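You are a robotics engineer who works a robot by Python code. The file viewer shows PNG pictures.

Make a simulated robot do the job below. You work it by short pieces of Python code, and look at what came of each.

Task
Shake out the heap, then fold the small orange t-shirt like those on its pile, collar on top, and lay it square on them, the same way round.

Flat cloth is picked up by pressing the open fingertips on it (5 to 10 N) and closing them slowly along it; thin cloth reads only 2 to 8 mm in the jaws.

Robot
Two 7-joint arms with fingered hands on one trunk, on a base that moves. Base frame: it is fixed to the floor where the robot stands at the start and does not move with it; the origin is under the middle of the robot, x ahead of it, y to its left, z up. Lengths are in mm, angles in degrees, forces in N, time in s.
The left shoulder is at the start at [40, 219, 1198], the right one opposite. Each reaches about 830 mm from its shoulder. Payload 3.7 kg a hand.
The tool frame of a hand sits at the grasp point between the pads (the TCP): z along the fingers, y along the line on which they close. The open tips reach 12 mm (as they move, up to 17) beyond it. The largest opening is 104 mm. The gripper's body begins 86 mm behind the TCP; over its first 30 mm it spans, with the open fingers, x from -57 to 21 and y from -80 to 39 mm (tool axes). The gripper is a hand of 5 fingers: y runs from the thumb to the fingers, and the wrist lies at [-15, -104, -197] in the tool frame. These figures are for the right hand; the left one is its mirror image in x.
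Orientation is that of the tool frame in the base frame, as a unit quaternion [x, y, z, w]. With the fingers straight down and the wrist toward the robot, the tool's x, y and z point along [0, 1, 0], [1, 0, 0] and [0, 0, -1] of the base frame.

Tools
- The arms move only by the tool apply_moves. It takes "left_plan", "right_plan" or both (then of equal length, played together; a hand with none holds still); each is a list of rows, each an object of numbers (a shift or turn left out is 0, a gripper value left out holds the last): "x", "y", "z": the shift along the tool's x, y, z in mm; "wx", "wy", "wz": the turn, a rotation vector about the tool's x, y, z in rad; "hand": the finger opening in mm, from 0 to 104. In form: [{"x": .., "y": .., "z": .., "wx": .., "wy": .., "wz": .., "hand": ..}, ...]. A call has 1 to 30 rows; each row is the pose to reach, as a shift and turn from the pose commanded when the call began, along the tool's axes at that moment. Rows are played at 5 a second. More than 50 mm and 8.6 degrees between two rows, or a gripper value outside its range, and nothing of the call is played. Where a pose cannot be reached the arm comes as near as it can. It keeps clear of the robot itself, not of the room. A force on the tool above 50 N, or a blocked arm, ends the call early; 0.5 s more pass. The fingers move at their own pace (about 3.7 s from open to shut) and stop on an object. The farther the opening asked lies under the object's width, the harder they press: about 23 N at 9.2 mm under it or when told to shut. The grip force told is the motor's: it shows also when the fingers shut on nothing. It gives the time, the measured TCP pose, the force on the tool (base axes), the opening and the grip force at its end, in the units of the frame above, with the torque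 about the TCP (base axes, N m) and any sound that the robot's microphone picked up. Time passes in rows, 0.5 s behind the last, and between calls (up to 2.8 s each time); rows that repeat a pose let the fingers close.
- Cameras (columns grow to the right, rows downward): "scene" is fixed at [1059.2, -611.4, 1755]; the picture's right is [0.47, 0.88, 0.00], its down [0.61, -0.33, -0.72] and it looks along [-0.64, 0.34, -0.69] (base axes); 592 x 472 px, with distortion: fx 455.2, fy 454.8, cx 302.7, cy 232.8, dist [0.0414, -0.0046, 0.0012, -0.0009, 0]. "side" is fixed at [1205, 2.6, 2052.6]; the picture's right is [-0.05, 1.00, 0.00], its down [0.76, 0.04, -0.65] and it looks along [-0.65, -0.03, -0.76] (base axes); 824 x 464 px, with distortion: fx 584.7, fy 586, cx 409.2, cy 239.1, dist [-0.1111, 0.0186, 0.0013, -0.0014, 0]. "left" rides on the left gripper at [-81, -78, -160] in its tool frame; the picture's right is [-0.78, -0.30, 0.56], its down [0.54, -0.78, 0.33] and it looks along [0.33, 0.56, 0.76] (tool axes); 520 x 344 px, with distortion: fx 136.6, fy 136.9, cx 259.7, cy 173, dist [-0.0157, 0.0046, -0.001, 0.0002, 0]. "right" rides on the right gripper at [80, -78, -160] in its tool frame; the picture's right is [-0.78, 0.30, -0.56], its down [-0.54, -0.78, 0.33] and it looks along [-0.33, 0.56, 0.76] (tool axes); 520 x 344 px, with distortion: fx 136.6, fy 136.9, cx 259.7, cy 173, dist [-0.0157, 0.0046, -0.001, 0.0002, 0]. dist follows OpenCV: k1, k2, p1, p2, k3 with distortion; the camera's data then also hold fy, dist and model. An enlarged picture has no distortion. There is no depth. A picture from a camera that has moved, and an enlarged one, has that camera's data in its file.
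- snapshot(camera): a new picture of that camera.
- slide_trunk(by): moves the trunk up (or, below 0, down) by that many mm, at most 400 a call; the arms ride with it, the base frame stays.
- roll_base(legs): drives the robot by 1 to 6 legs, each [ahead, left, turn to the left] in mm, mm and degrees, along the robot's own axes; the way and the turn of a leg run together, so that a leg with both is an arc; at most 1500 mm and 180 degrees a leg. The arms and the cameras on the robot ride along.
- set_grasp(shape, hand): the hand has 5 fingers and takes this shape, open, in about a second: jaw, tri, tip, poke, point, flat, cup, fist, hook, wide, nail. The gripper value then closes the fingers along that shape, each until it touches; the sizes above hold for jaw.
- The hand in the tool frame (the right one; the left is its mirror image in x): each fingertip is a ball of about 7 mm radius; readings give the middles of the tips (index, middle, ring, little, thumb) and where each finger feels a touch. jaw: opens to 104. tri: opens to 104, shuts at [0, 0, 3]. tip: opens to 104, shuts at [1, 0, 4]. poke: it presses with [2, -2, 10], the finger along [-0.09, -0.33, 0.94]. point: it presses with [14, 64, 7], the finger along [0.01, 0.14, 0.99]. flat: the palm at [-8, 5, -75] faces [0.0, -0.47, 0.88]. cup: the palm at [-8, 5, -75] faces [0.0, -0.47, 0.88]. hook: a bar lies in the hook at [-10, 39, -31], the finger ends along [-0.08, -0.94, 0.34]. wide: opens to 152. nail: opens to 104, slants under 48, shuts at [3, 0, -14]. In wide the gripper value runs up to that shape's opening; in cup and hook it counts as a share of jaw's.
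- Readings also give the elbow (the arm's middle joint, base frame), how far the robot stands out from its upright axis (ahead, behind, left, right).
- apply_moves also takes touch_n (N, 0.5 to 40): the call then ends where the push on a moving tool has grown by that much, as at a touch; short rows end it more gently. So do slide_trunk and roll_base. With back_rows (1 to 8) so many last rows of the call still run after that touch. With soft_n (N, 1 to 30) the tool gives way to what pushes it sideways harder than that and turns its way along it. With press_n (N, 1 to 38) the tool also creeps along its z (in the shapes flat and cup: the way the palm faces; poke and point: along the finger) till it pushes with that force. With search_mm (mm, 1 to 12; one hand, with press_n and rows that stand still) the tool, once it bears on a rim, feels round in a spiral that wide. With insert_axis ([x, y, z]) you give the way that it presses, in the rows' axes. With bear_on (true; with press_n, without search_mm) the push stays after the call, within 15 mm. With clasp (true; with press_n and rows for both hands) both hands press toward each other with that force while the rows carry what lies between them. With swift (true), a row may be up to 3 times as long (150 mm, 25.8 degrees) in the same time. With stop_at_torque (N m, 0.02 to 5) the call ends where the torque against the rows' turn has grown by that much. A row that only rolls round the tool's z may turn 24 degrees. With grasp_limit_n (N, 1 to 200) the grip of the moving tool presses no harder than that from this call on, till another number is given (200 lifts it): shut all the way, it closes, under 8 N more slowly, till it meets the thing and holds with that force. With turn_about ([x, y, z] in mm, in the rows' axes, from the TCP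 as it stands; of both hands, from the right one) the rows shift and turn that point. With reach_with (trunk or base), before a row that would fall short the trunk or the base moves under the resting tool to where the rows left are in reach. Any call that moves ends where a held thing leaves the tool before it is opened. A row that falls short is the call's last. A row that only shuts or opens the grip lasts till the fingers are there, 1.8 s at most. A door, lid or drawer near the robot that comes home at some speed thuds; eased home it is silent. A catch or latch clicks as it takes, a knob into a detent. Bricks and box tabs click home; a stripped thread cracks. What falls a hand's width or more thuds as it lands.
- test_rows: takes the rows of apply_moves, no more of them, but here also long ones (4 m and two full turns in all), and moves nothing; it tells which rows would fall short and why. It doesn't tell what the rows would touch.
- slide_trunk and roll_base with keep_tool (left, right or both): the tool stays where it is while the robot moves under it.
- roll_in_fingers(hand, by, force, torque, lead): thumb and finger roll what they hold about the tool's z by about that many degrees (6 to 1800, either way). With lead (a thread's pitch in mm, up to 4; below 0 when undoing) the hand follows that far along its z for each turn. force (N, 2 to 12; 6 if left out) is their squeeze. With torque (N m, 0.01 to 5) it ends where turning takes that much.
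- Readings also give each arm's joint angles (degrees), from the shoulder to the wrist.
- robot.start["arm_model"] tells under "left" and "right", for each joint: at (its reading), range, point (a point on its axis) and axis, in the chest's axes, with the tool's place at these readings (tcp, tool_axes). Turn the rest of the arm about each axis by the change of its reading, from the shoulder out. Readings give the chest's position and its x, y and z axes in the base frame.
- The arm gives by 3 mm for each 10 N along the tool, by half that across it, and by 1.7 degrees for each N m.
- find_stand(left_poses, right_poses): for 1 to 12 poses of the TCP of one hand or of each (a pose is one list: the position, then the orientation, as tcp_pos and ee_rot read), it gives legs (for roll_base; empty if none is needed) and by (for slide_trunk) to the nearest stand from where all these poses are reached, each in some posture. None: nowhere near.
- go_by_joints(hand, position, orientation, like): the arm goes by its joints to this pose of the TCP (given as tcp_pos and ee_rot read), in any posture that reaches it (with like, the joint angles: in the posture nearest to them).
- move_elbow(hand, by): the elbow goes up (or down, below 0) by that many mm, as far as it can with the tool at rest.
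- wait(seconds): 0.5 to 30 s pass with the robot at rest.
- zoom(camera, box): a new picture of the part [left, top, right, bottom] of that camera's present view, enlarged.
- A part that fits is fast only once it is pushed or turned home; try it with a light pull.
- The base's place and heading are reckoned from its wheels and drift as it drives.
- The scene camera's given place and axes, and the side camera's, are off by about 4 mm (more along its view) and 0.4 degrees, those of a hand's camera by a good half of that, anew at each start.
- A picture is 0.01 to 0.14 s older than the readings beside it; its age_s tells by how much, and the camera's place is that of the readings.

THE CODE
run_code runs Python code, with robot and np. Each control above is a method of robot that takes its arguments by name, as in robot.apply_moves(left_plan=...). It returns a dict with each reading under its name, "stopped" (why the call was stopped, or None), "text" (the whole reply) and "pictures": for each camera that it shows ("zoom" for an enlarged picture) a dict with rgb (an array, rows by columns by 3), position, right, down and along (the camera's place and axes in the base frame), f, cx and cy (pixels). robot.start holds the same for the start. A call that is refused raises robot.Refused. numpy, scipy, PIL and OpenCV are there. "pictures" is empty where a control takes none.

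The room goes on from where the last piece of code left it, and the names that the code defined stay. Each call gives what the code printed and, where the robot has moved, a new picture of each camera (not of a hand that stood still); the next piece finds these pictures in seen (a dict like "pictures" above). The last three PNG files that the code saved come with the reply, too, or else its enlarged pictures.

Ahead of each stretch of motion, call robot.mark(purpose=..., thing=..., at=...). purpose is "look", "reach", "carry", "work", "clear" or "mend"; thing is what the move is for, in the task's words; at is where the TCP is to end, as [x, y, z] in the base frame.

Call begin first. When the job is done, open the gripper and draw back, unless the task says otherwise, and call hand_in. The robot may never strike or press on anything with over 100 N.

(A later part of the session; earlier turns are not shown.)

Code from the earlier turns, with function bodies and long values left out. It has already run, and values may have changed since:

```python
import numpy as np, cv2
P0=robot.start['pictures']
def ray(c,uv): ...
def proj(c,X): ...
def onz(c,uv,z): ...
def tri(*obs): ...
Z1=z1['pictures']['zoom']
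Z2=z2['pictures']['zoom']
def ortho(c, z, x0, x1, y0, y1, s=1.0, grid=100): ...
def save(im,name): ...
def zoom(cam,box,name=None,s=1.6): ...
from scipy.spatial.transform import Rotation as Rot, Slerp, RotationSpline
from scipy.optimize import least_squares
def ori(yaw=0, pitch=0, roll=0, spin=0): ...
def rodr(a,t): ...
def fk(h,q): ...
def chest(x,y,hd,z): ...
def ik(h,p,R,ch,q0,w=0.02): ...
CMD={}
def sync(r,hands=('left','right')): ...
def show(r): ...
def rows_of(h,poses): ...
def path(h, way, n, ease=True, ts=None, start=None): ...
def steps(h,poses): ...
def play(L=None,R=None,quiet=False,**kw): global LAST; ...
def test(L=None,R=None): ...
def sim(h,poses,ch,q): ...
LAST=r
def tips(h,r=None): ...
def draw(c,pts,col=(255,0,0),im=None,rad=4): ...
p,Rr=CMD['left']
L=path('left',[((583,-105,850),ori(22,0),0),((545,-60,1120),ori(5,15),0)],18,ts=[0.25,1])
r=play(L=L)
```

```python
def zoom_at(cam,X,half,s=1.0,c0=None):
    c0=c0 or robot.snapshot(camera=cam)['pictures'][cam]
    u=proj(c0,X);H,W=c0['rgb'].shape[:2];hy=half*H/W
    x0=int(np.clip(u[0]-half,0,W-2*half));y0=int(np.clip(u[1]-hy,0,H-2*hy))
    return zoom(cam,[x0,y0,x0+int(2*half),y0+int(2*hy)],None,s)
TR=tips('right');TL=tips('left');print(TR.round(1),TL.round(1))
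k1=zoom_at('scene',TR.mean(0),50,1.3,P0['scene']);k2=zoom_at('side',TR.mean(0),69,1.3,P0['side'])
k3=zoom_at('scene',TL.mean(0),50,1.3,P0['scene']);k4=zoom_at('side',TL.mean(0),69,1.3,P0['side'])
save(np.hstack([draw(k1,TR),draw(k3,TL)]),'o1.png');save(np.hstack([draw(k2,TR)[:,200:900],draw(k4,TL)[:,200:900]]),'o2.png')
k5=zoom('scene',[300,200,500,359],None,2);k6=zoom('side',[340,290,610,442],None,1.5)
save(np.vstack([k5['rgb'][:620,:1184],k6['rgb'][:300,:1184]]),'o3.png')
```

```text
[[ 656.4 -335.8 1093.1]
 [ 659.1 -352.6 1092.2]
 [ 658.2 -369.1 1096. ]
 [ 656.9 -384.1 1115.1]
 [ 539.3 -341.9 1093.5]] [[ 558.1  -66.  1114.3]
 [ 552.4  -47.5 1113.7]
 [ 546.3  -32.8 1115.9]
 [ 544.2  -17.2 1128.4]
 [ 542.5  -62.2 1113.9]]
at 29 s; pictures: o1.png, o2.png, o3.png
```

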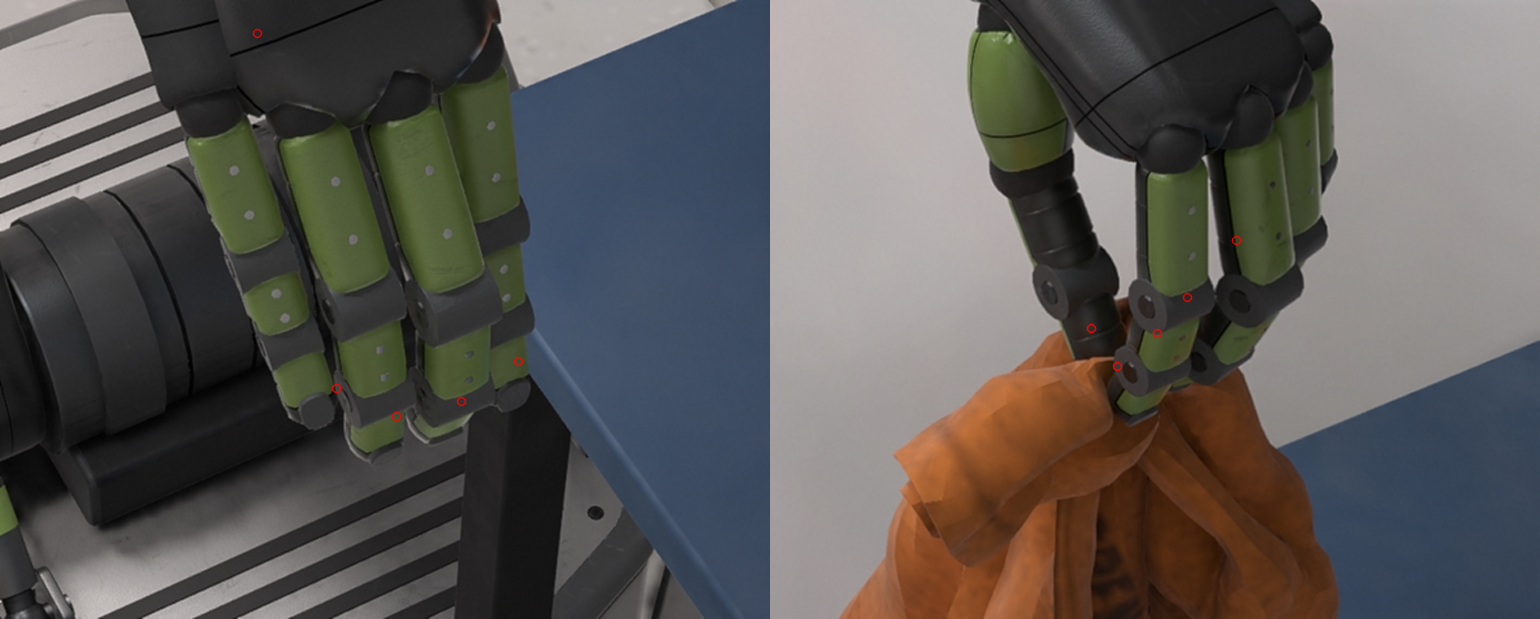

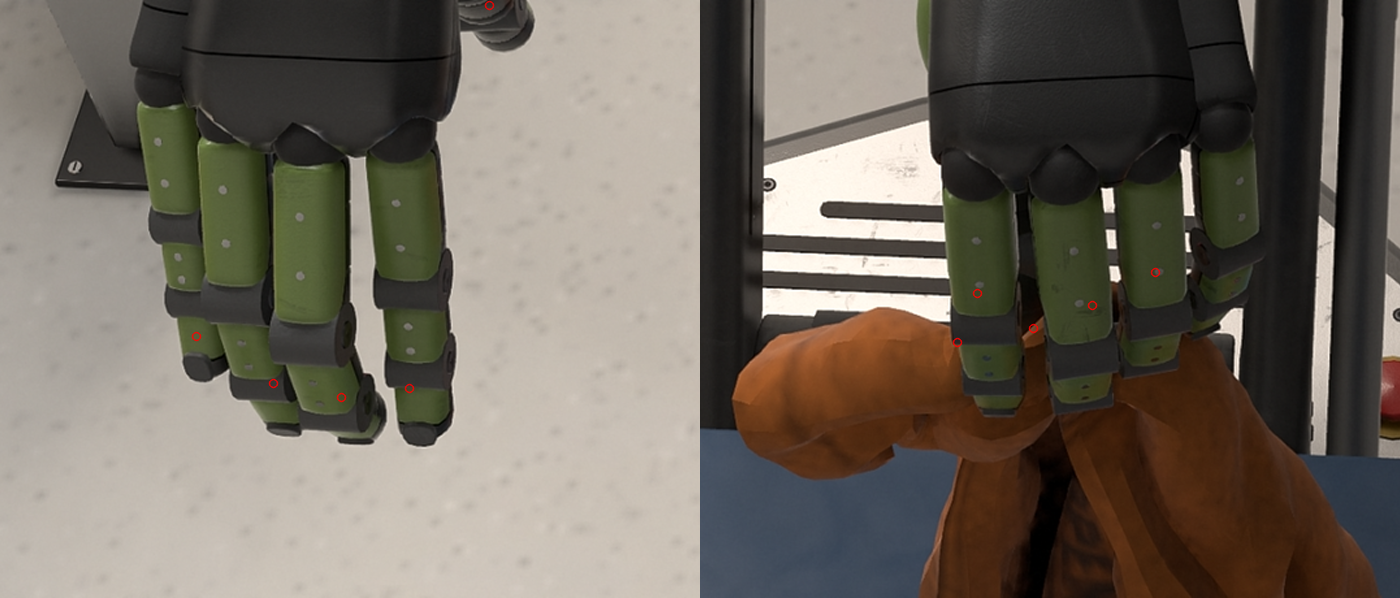

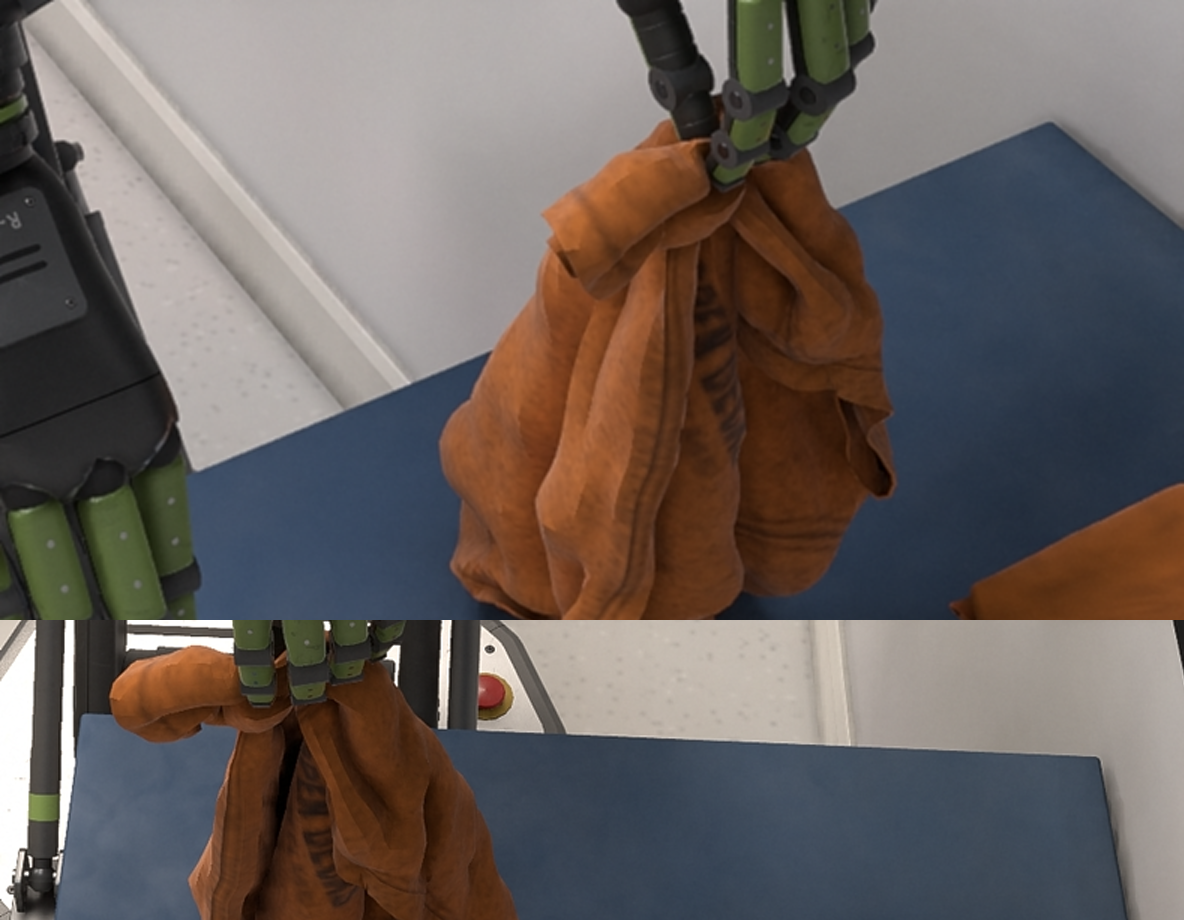

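```python
bh=zoom('scene',[335,230,465,346],None,1.6)
def corr(c,p):
    c=dict(c);Rm=Rot.from_rotvec(np.radians(p[3:6])).as_matrix()
    c['position']=np.array(c['position'])+p[:3]
    for k in ('right','down','along'): c[k]=Rm@np.array(c[k])
    return c
obs=[('scene',k1,TR[0],(510,388)),('scene',k1,TR[1],(438,420)),('scene',k1,TR[2],(374,440)),('scene',k1,TR[3],(308,402)),
('side',k2,TR[0],(623,420)),('side',k2,TR[1],(560,420)),('side',k2,TR[2],(480,414)),('side',k2,TR[3],(402,360)),('side',k2,TR[4],(703,27)),
('scene',k3,TL[0],(363,396)),('side',k4,TL[0],(500,385)),('scene',bh,(539,-87,847),(412,487)),('scene',bh,(596,-94,847),(492,605))]
cobs=[('scene',k5,1,(1051,122)),('scene',P0['scene'],0,(316,286)),('side',k6,0,(81,95)),('side',k6,1,(1098,138)),
(None,P0['right'],0,(141,289)),(None,P0['left'],1,(300,294))]
pobs=[[('scene',Z1,(429,130)),('side',Z2,(628,273))],[('scene',Z1,(313,221)),('side',Z2,(362,308))],[('scene',Z1,(380,297)),('side',Z2,(361,436))]]
def res(v):
    P={'scene':v[:6],'side':v[6:12],None:np.zeros(6)};C=[np.array([v[12],v[13],v[16]]),np.array([v[14],v[15],v[16]])];o=[]
    def e(n,c,X,uv,s):
        cc=corr(c,P[n]);return (proj(cc,X)-uv)*np.linalg.norm(np.array(X)-cc['position'])/cc['f']/s
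    for n,c,X,uv in obs: o+=list(e(n,c,X,uv,3.5))
    for n,c,i,uv in cobs: o+=list(e(n,c,C[i],uv,2.0 if n else 5))
    for j,pp in enumerate(pobs):
        for n,c,uv in pp: o+=list(e(n,c,v[17+3*j:20+3*j],uv,1.5))
    o+=list(v[0:3]/7)+list(v[3:6]/0.4)+list(v[6:9]/7)+list(v[9:12]/0.4)+[(v[16]-780)/3,(v[12]-v[14])/3]
    return np.array(o)
s=least_squares(res,np.r_[np.zeros(12),355,-190,355,410,775,610,295,830,650,73,830,750,73,830]);print(s.x.round(2));print(res(s.x).round(1))
CORR={'scene':s.x[:6],'side':s.x[6:12]}
```

```text
[-8.1000e-01  2.6800e+00 -2.2000e-01  2.8000e-01  9.0000e-02  2.2000e-01
 -9.2500e+00 -3.0900e+00 -8.0600e+00 -1.6000e-01  2.2000e-01  2.1000e-01
  3.5813e+02 -1.8928e+02  3.5682e+02  4.0236e+02  7.7977e+02  6.1307e+02
  2.7769e+02  8.4740e+02  6.5331e+02  6.3340e+01  8.5143e+02  7.5226e+02
  6.3480e+01  8.4330e+02]
[-0.2 -0.4  0.8  0.1  0.7 -0.2  1.1  0.4  0.1  0.  -0.3  0.7  0.5  0.
  0.5  0.5  0.2  0.4 -1.6 -0.7 -1.  -0.9 -1.4 -0.4 -1.8 -0.4  0.3 -0.3
  0.7  0.1 -0.   0.2 -0.2  0.4  0.5  1.4  0.3 -0.  -0.3 -0.7 -0.   0.8
  0.4  0.9  0.1 -1.1  0.2  0.5  0.1 -0.6 -0.1  0.4 -0.   0.7  0.2  0.5
 -1.3 -0.4 -1.2 -0.4  0.5  0.5 -0.1  0.4]
at 29 s; pictures: 062_zoom.png
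```

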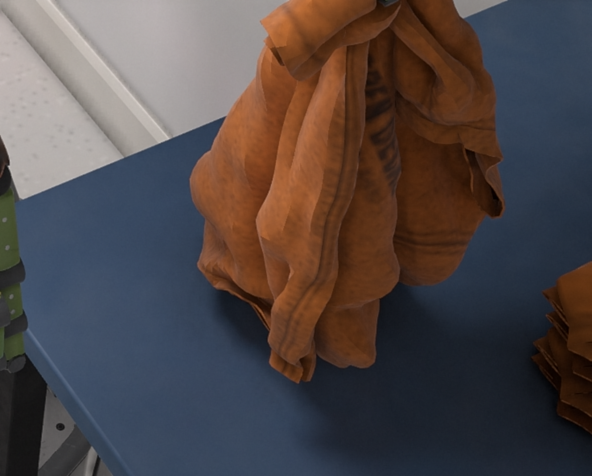

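```python
_zoom0=zoom
def zoom(cam,box,name=None,s=1.6):
    c=_zoom0(cam,box,name,s)
    return corr(c,CORR[cam]) if cam in CORR else c
def snap(cam):
    c=robot.snapshot(camera=cam)['pictures'][cam]
    return corr(c,CORR[cam]) if cam in CORR else c
ZT=780
robot.mark(purpose='work',thing='shake out the small orange t-shirt',at=[540,-60,1270])
O=ori(-10,50)
L=path('left',[((540,-60,1300),O,0)],8)
P=np.array([540,-60,1270.])
for k in range(3): L+=[(P+[0,0,-60],O,0)]*2+[(P+[0,0,45],O,0)]*2
L+=[(P+[0,0,20],O,0)]*3
test(L=L[:8])
r=play(L=L,swift=True)
b=zoom('scene',[320,120,520,360],'o1.png',1.8);a=zoom('side',[320,180,520,420],'o2.png',1.8)
```

```text
steps L (np.float64(28.3), np.float64(6.0))
every row is in reach
left fingertips at the last pose, as now bent (base frame): [[550.0, -70.0, 1302.0], [551.0, -51.0, 1299.0], [548.0, -34.0, 1299.0], [543.0, -18.0, 1308.0], [539.0, -63.0, 1292.0]]
t 34.3 stopped None base [49.0, -111.1, -0.1] chest z 1198.0 out [630.0, 320.0, 440.0, 500.0]
  left [540.3, -61.9, 1285.8] F [-0.2, -0.3, -0.6] w 2.6 g 23.0 q [91.1, 30.6, -59.5, 128.9, 23.2, -94.2, 67.0] elb [366.3, 255.1, 1213.9]
  right [598.5, -341.8, 1095.7] F [0.1, -0.1, 0.1] w 103.7 g 0.0 q [70.3, 41.7, -43.2, 101.6, -128.1, 98.1, -140.4] elb [321.9, -530.9, 1129.1]
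   ["left joints allow a turn about the tool's z of: [240.0, -30.0]"]
at 35 s; pictures: scene, left, side, o1.png, o2.png
```

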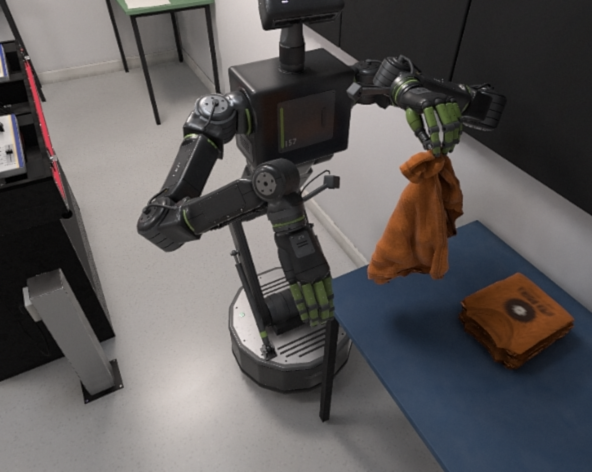

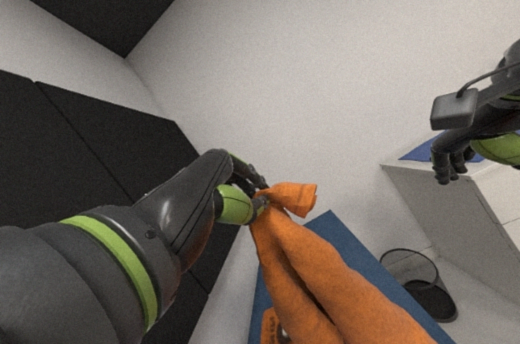

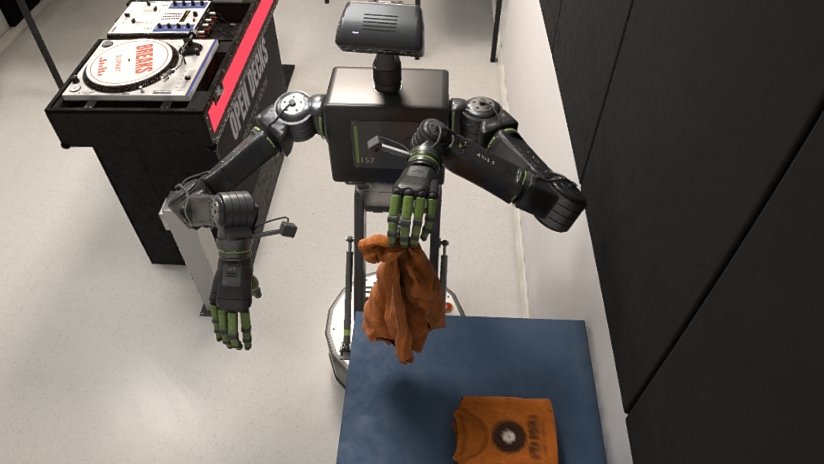

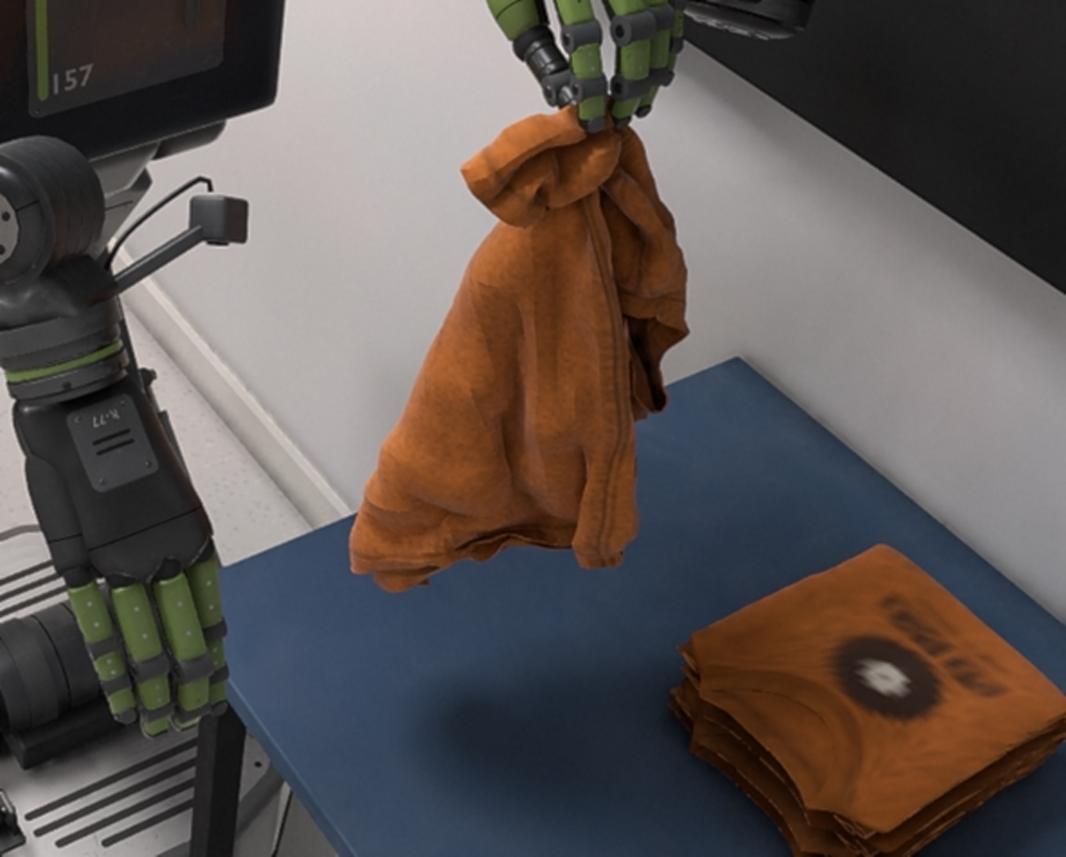

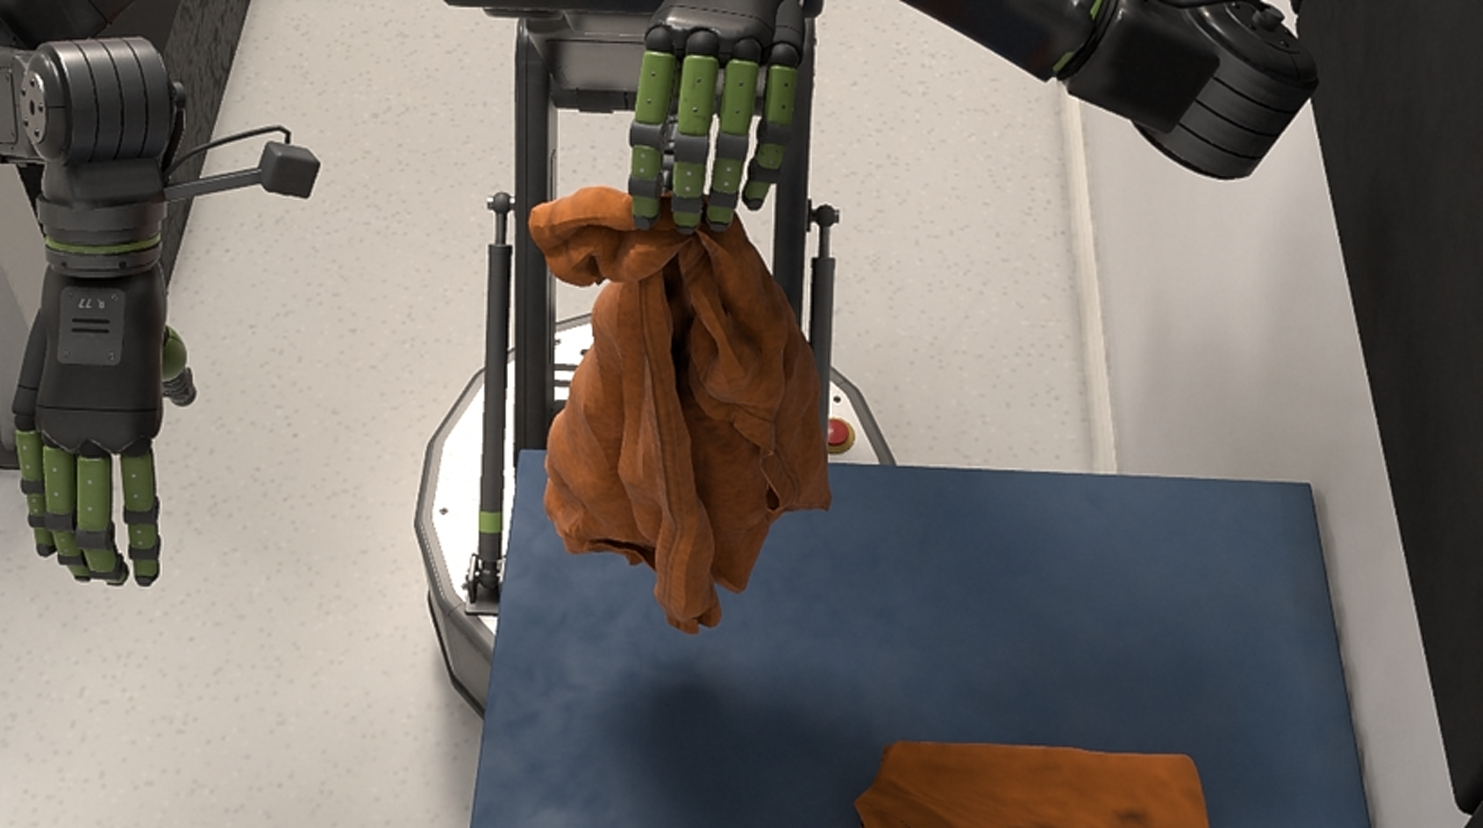

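```python
pts={'hem corner A':[(b,(600,566)),(a,(695,631))],'hem B':[(b,(354,572)),(a,(548,512))],'hem B2':[(b,(395,590)),(a,(575,553))],
'collar L':[(b,(660,410)),(a,(772,512))],'collar R':[(b,(688,332)),(a,(775,445))],'cuff':[(b,(463,165)),(a,(530,215))],'seam top':[(b,(595,200)),(a,(655,283))]}
for k,v in pts.items(): print(k,tri(*v))
b=zoom('scene',[355,135,485,295],'o1.png',2.2);a=zoom('side',[345,225,465,375],'o2.png',2.2)
c=zoom('right',[0,100,200,344],'o3.png',2.4)
```

```text
hem corner A (array([ 622.5,  -39.6, 1000.9]), [[0.9, 1.8], [0.1, -2.1]])
hem B (array([ 514.1, -140.8,  943.1]), [[-1.5, -2.6], [0.0, 3.0]])
hem B2 (array([ 536.4, -121.6,  935. ]), [[-0.1, 0.0], [0.0, -0.0]])
collar L (array([ 597.2,    2.4, 1092.7]), [[0.6, 1.3], [0.0, -1.6]])
collar R (array([ 597.2,    2.5, 1155.6]), [[-1.0, -1.6], [0.1, 1.9]])
cuff (array([ 536.7, -127.7, 1270.5]), [[2.1, 4.1], [-0.5, -4.6]])
seam top (array([ 564.9,  -61.8, 1248.4]), [[-1.4, -2.4], [0.3, 2.8]])
at 35 s; pictures: o1.png, o2.png, o3.png
```

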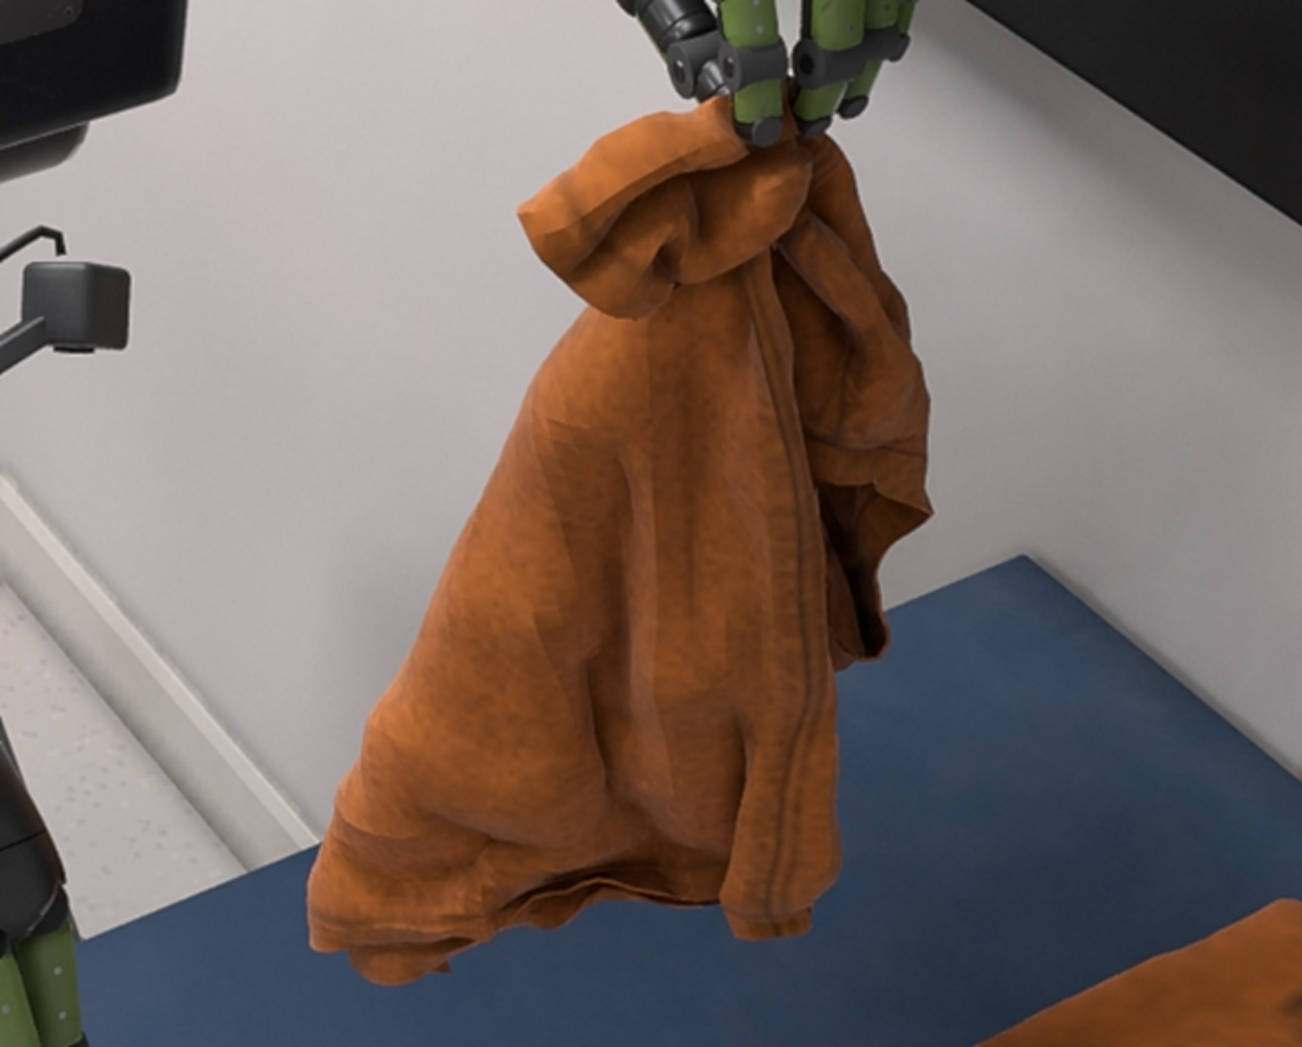

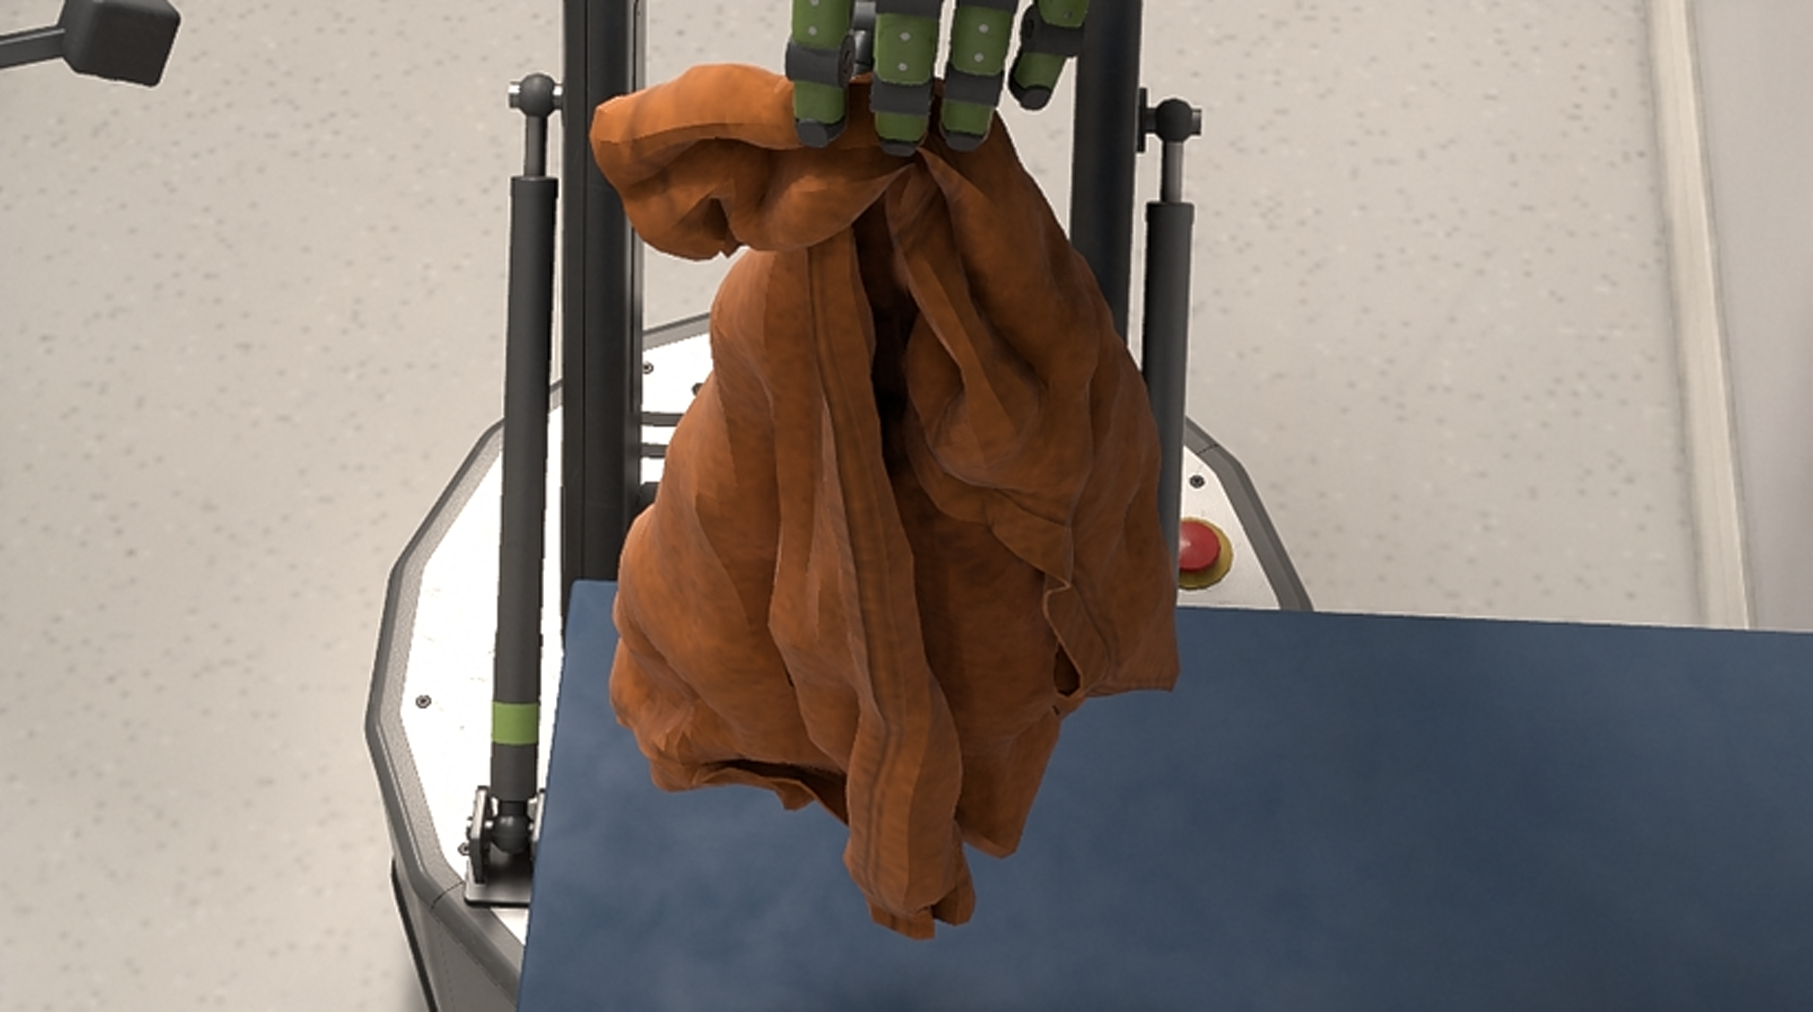

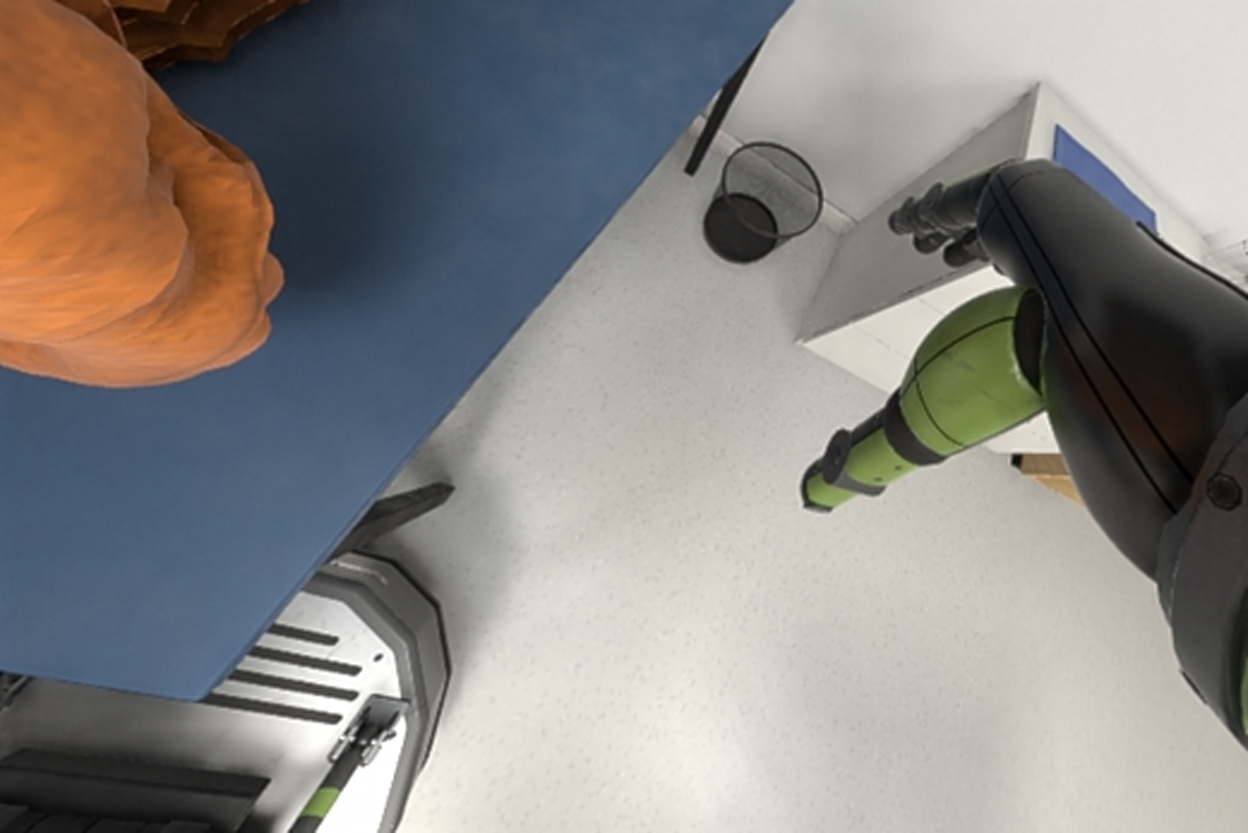

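```python
def hs(az,dip=0,side='right'):
    # handshake pose: fingers along azimuth az, dipped by dip, thumb side up
    z=np.array([np.cos(np.radians(az))*np.cos(np.radians(dip)),np.sin(np.radians(az))*np.cos(np.radians(dip)),-np.sin(np.radians(dip))])
    up=np.array([0,0,1.]);x=up-z*(up@z);x/=np.linalg.norm(x)
    if side=='left': x=-x
    return Rot.from_matrix(np.array([x,np.cross(z,x),z]).T)
ch=chest(60,-200,10,1198)
q=np.array([40,30,-30,100,60,-30,0.])
for p,R in [((640,-230,1020),hs(120,15)),((590,-130,1015),hs(120,15)),((520,-190,1100),hs(100,40)),((470,-170,1180),ori(15,35,15)),((400,-160,1100),ori(15,30)),((550,-160,950),ori(10,20)),((740,-160,800),ori(10,20)),((500,-160,800),ori(10,0))]:
    q,e,pts=ik('right',p,R,ch,q);print('R',p,round(e,1),q.round(),pts[3].round())
q=np.array(LAST['left_joint angles'])
for p,R in [((540,-60,1286),ori(-10,50)),((540,-40,1286),ori(-70,50)),((470,130,1180),ori(10,40)),((400,130,1100),ori(25,30)),((550,130,950),ori(30,20)),((740,130,870),ori(35,20))]:
    q,e,pts=ik('left',p,R,ch,q);print('L',p,round(e,1),q.round(),pts[3].round())
```

```text
R (640, -230, 1020) 0.0 [ 43.  26. -17.  66. 104. -73.  10.] [ 364. -507. 1002.]
R (590, -130, 1015) 0.0 [ 37.  20. -23.  81.  95. -61.  21.] [ 345. -477.  971.]
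R (520, -190, 1100) 0.0 [ 38.  30. -17. 126.  57. -82.  68.] [ 344. -529.  993.]
R (470, -170, 1180) 9.6 [  66.   22.  -44.  143.   24. -108.   66.] [ 427. -467. 1089.]
R (400, -160, 1100) 22.3 [ 111.   10.  -96.  143.   48. -114.  123.] [ 432. -393. 1309.]
R (550, -160, 950) 0.0 [  96.   23. -117.  120.   25.  -82.  114.] [ 446. -463. 1224.]
R (740, -160, 800) 0.0 [  77.   11. -122.   59.   18.  -41.  109.] [ 442. -399. 1120.]
R (500, -160, 800) 0.0 [  84.   17. -124.  107.   32.  -68.  115.] [ 449. -434. 1158.]
L (540, -60, 1286) 0.0 [ 87.  38. -55. 128.  30. -77.  62.] [ 282.  248. 1195.]
L (540, -40, 1286) 0.1 [ 67.  27. -18.  88. 109. -72. -30.] [ 299.  207. 1104.]
L (470, 130, 1180) 0.3 [ 38.  29.   1. 143.  23. -99.  23.] [214. 207. 992.]
L (400, 130, 1100) 55.3 [  41.   42.  -18.  143.   19. -114.   47.] [ 193.  256. 1031.]
L (550, 130, 950) 0.0 [ 31.  34. -34. 116.  -1. -89.  55.] [181. 213. 976.]
L (740, 130, 870) 0.0 [ 53.   9. -41.  51. -11. -58.  62.] [ 308.  106. 1021.]
at 35 s; pictures: none, as the robot has not moved
```

```python
cl=snap('left');cr=snap('right')
l2=zoom('left',[340,100,520,300],'o1.png',2);r2=zoom('right',[200,90,420,260],'o2.png',2)
for z in (800,850,900): print(z,onz(P0['right'],(316,130),z).round(),onz(cr,(305,124),z).round(),onz(cl,(381,164),z).round())
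print(tri((P0['right'],(316,130)),(cr,(305,124)),(cl,(381,164))))
ch=chest(100,-328,12,1198)
q=np.array(LAST['left_joint angles'])
for p,R in [((570,-180,1286),ori(2,50)),((560,-130,1286),ori(-35,50)),((550,-80,1286),ori(-72,50))]:
    q,e,pts=ik('left',p,R,ch,q);print('L',p,round(e,1),q.round(),pts[3].round())
q=np.array([40,30,-30,100,60,-30,0.])
for p,R in [((680,-260,1020),hs(125,15)),((600,-150,1015),hs(125,15))]:
    q,e,pts=ik('right',p,R,ch,q);print('R',p,round(e,1),q.round(),pts[3].round())
```

```text
800 [1475. -672.  800.] [1459. -659.  800.] [1410. -683.  800.]
850 [1365. -614.  850.] [1356. -615.  850.] [1311. -629.  850.]
900 [1255. -557.  900.] [1252. -571.  900.] [1211. -575.  900.]
(array([1152.1, -525.1,  941.7]), [[1.7, 3.1], [-1.6, 0.3], [-4.3, 0.1]])
L (570, -180, 1286) 0.0 [ 91.  30. -60. 129.  22. -94.  67.] [ 337.   95. 1213.]
L (560, -130, 1286) 0.0 [ 67.  49. -31. 118.  73. -49.  17.] [ 245.  164. 1131.]
L (550, -80, 1286) 0.0 [ 66.  31. -11.  81. 116. -84. -36.] [ 309.  106. 1108.]
R (680, -260, 1020) 0.0 [ 47.  18. -21.  61. 100. -70.  10.] [ 432. -573. 1007.]
R (600, -150, 1015) 0.0 [ 39.  10. -28.  79.  87. -57.  24.] [ 400. -537.  968.]
at 35 s; pictures: o1.png, o2.png
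```

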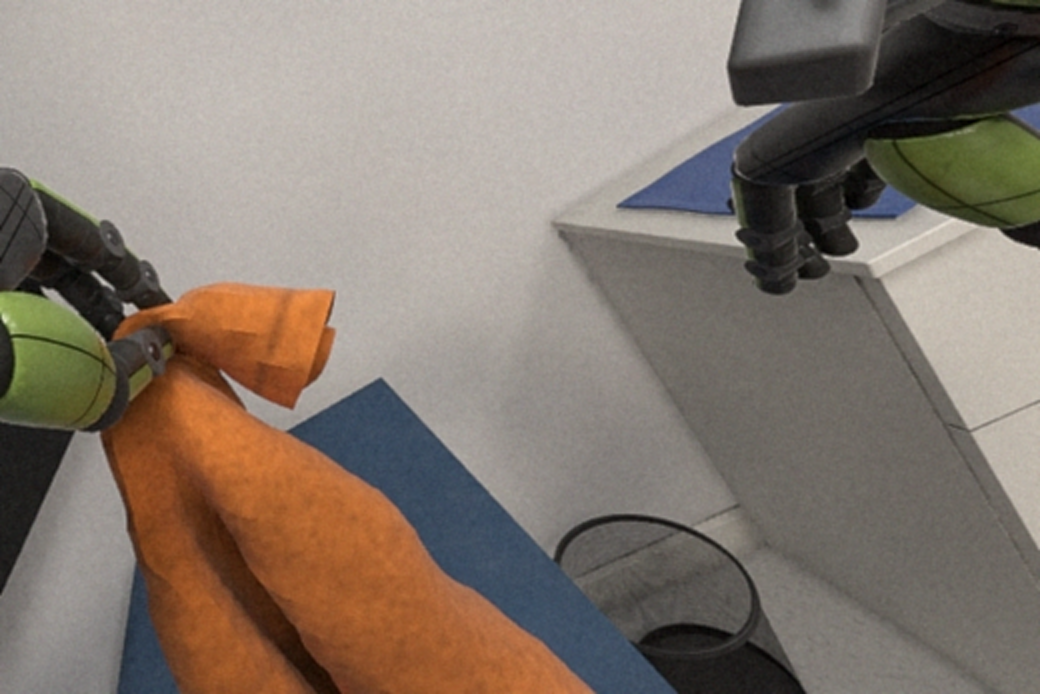

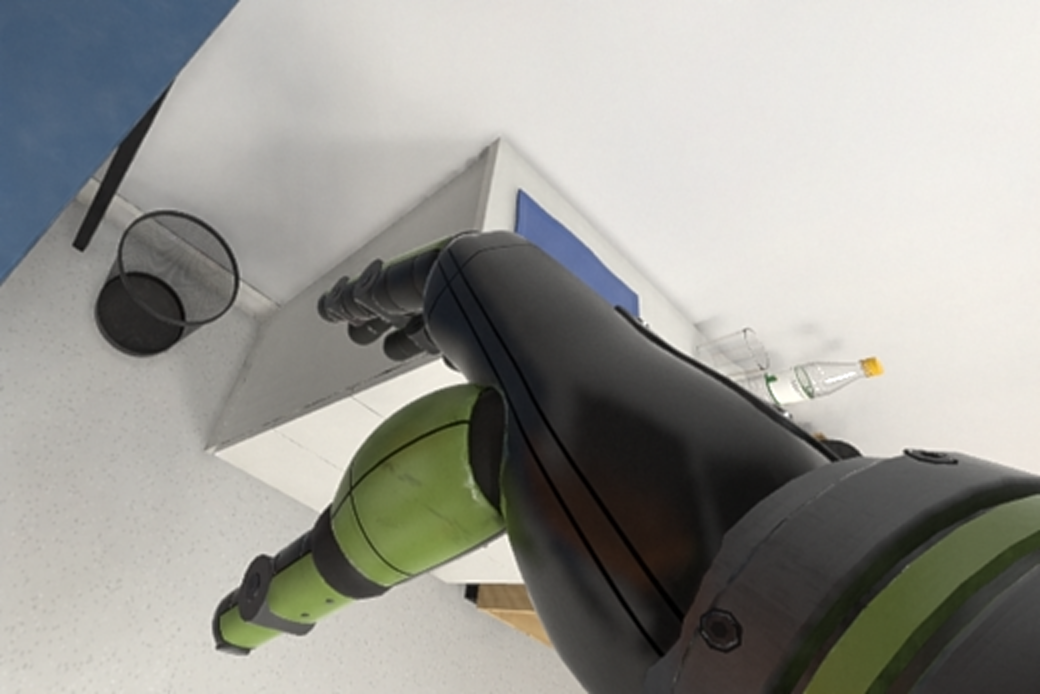

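```python
robot.mark(purpose='carry',thing='small orange t-shirt: turn its hem corner to the free hand',at=[550,-80,1286])
r=robot.roll_base(legs=[[51,-217,12]]);LAST=r;sync(r);show(r)
L=path('left',[((550,-80,1286),ori(-72,50),0)],14)
test(L=L)
r=play(L=L)
b=zoom('scene',[345,130,495,310],'o1.png',2);a=zoom('side',[320,210,470,385],'o2.png',2)
```

```text
t 37.8 stopped None base [119.8, -324.9, 11.6] chest z 1197.9 out [630.0, 320.0, 440.0, 500.0]
  left [596.4, -178.4, 1285.7] F [0.0, -0.3, -0.6] w 2.6 g 23.3 q [91.1, 30.6, -59.5, 128.8, 23.2, -94.1, 67.0] elb [362.0, 98.0, 1214.2]
  right [709.1, -441.1, 1094.9] F [0.2, -0.1, 0.1] w 103.7 g 0.0 q [70.3, 41.7, -43.2, 101.5, -128.1, 98.0, -140.5] elb [474.0, -680.0, 1129.1]
steps L (np.float64(9.9), np.float64(6.7))
every row is in reach
left fingertips at the last pose, as now bent (base frame): [[545.0, -93.0, 1292.0], [562.0, -82.0, 1289.0], [576.0, -72.0, 1288.0], [588.0, -60.0, 1297.0], [545.0, -79.0, 1284.0]]
t 41.8 stopped None base [119.9, -324.9, 11.6] chest z 1200.8 out [630.0, 320.0, 530.0, 500.0]
  left [549.0, -78.6, 1285.9] F [0.1, -0.5, -0.7] w 2.6 g 22.8 q [70.2, 49.8, -32.1, 89.0, 137.7, -68.0, -43.5] elb [269.8, 170.1, 1144.8]
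  right [708.4, -438.9, 1095.5] F [0.2, 0.1, 0.0] w 103.7 g 0.1 q [69.9, 41.8, -43.3, 101.7, -128.2, 97.7, -140.4] elb [474.1, -681.1, 1131.1]
   ["left joints allow a turn about the tool's z of: [70.0, -230.0]"]
at 42 s; pictures: scene, right, left, side, o1.png, o2.png
```

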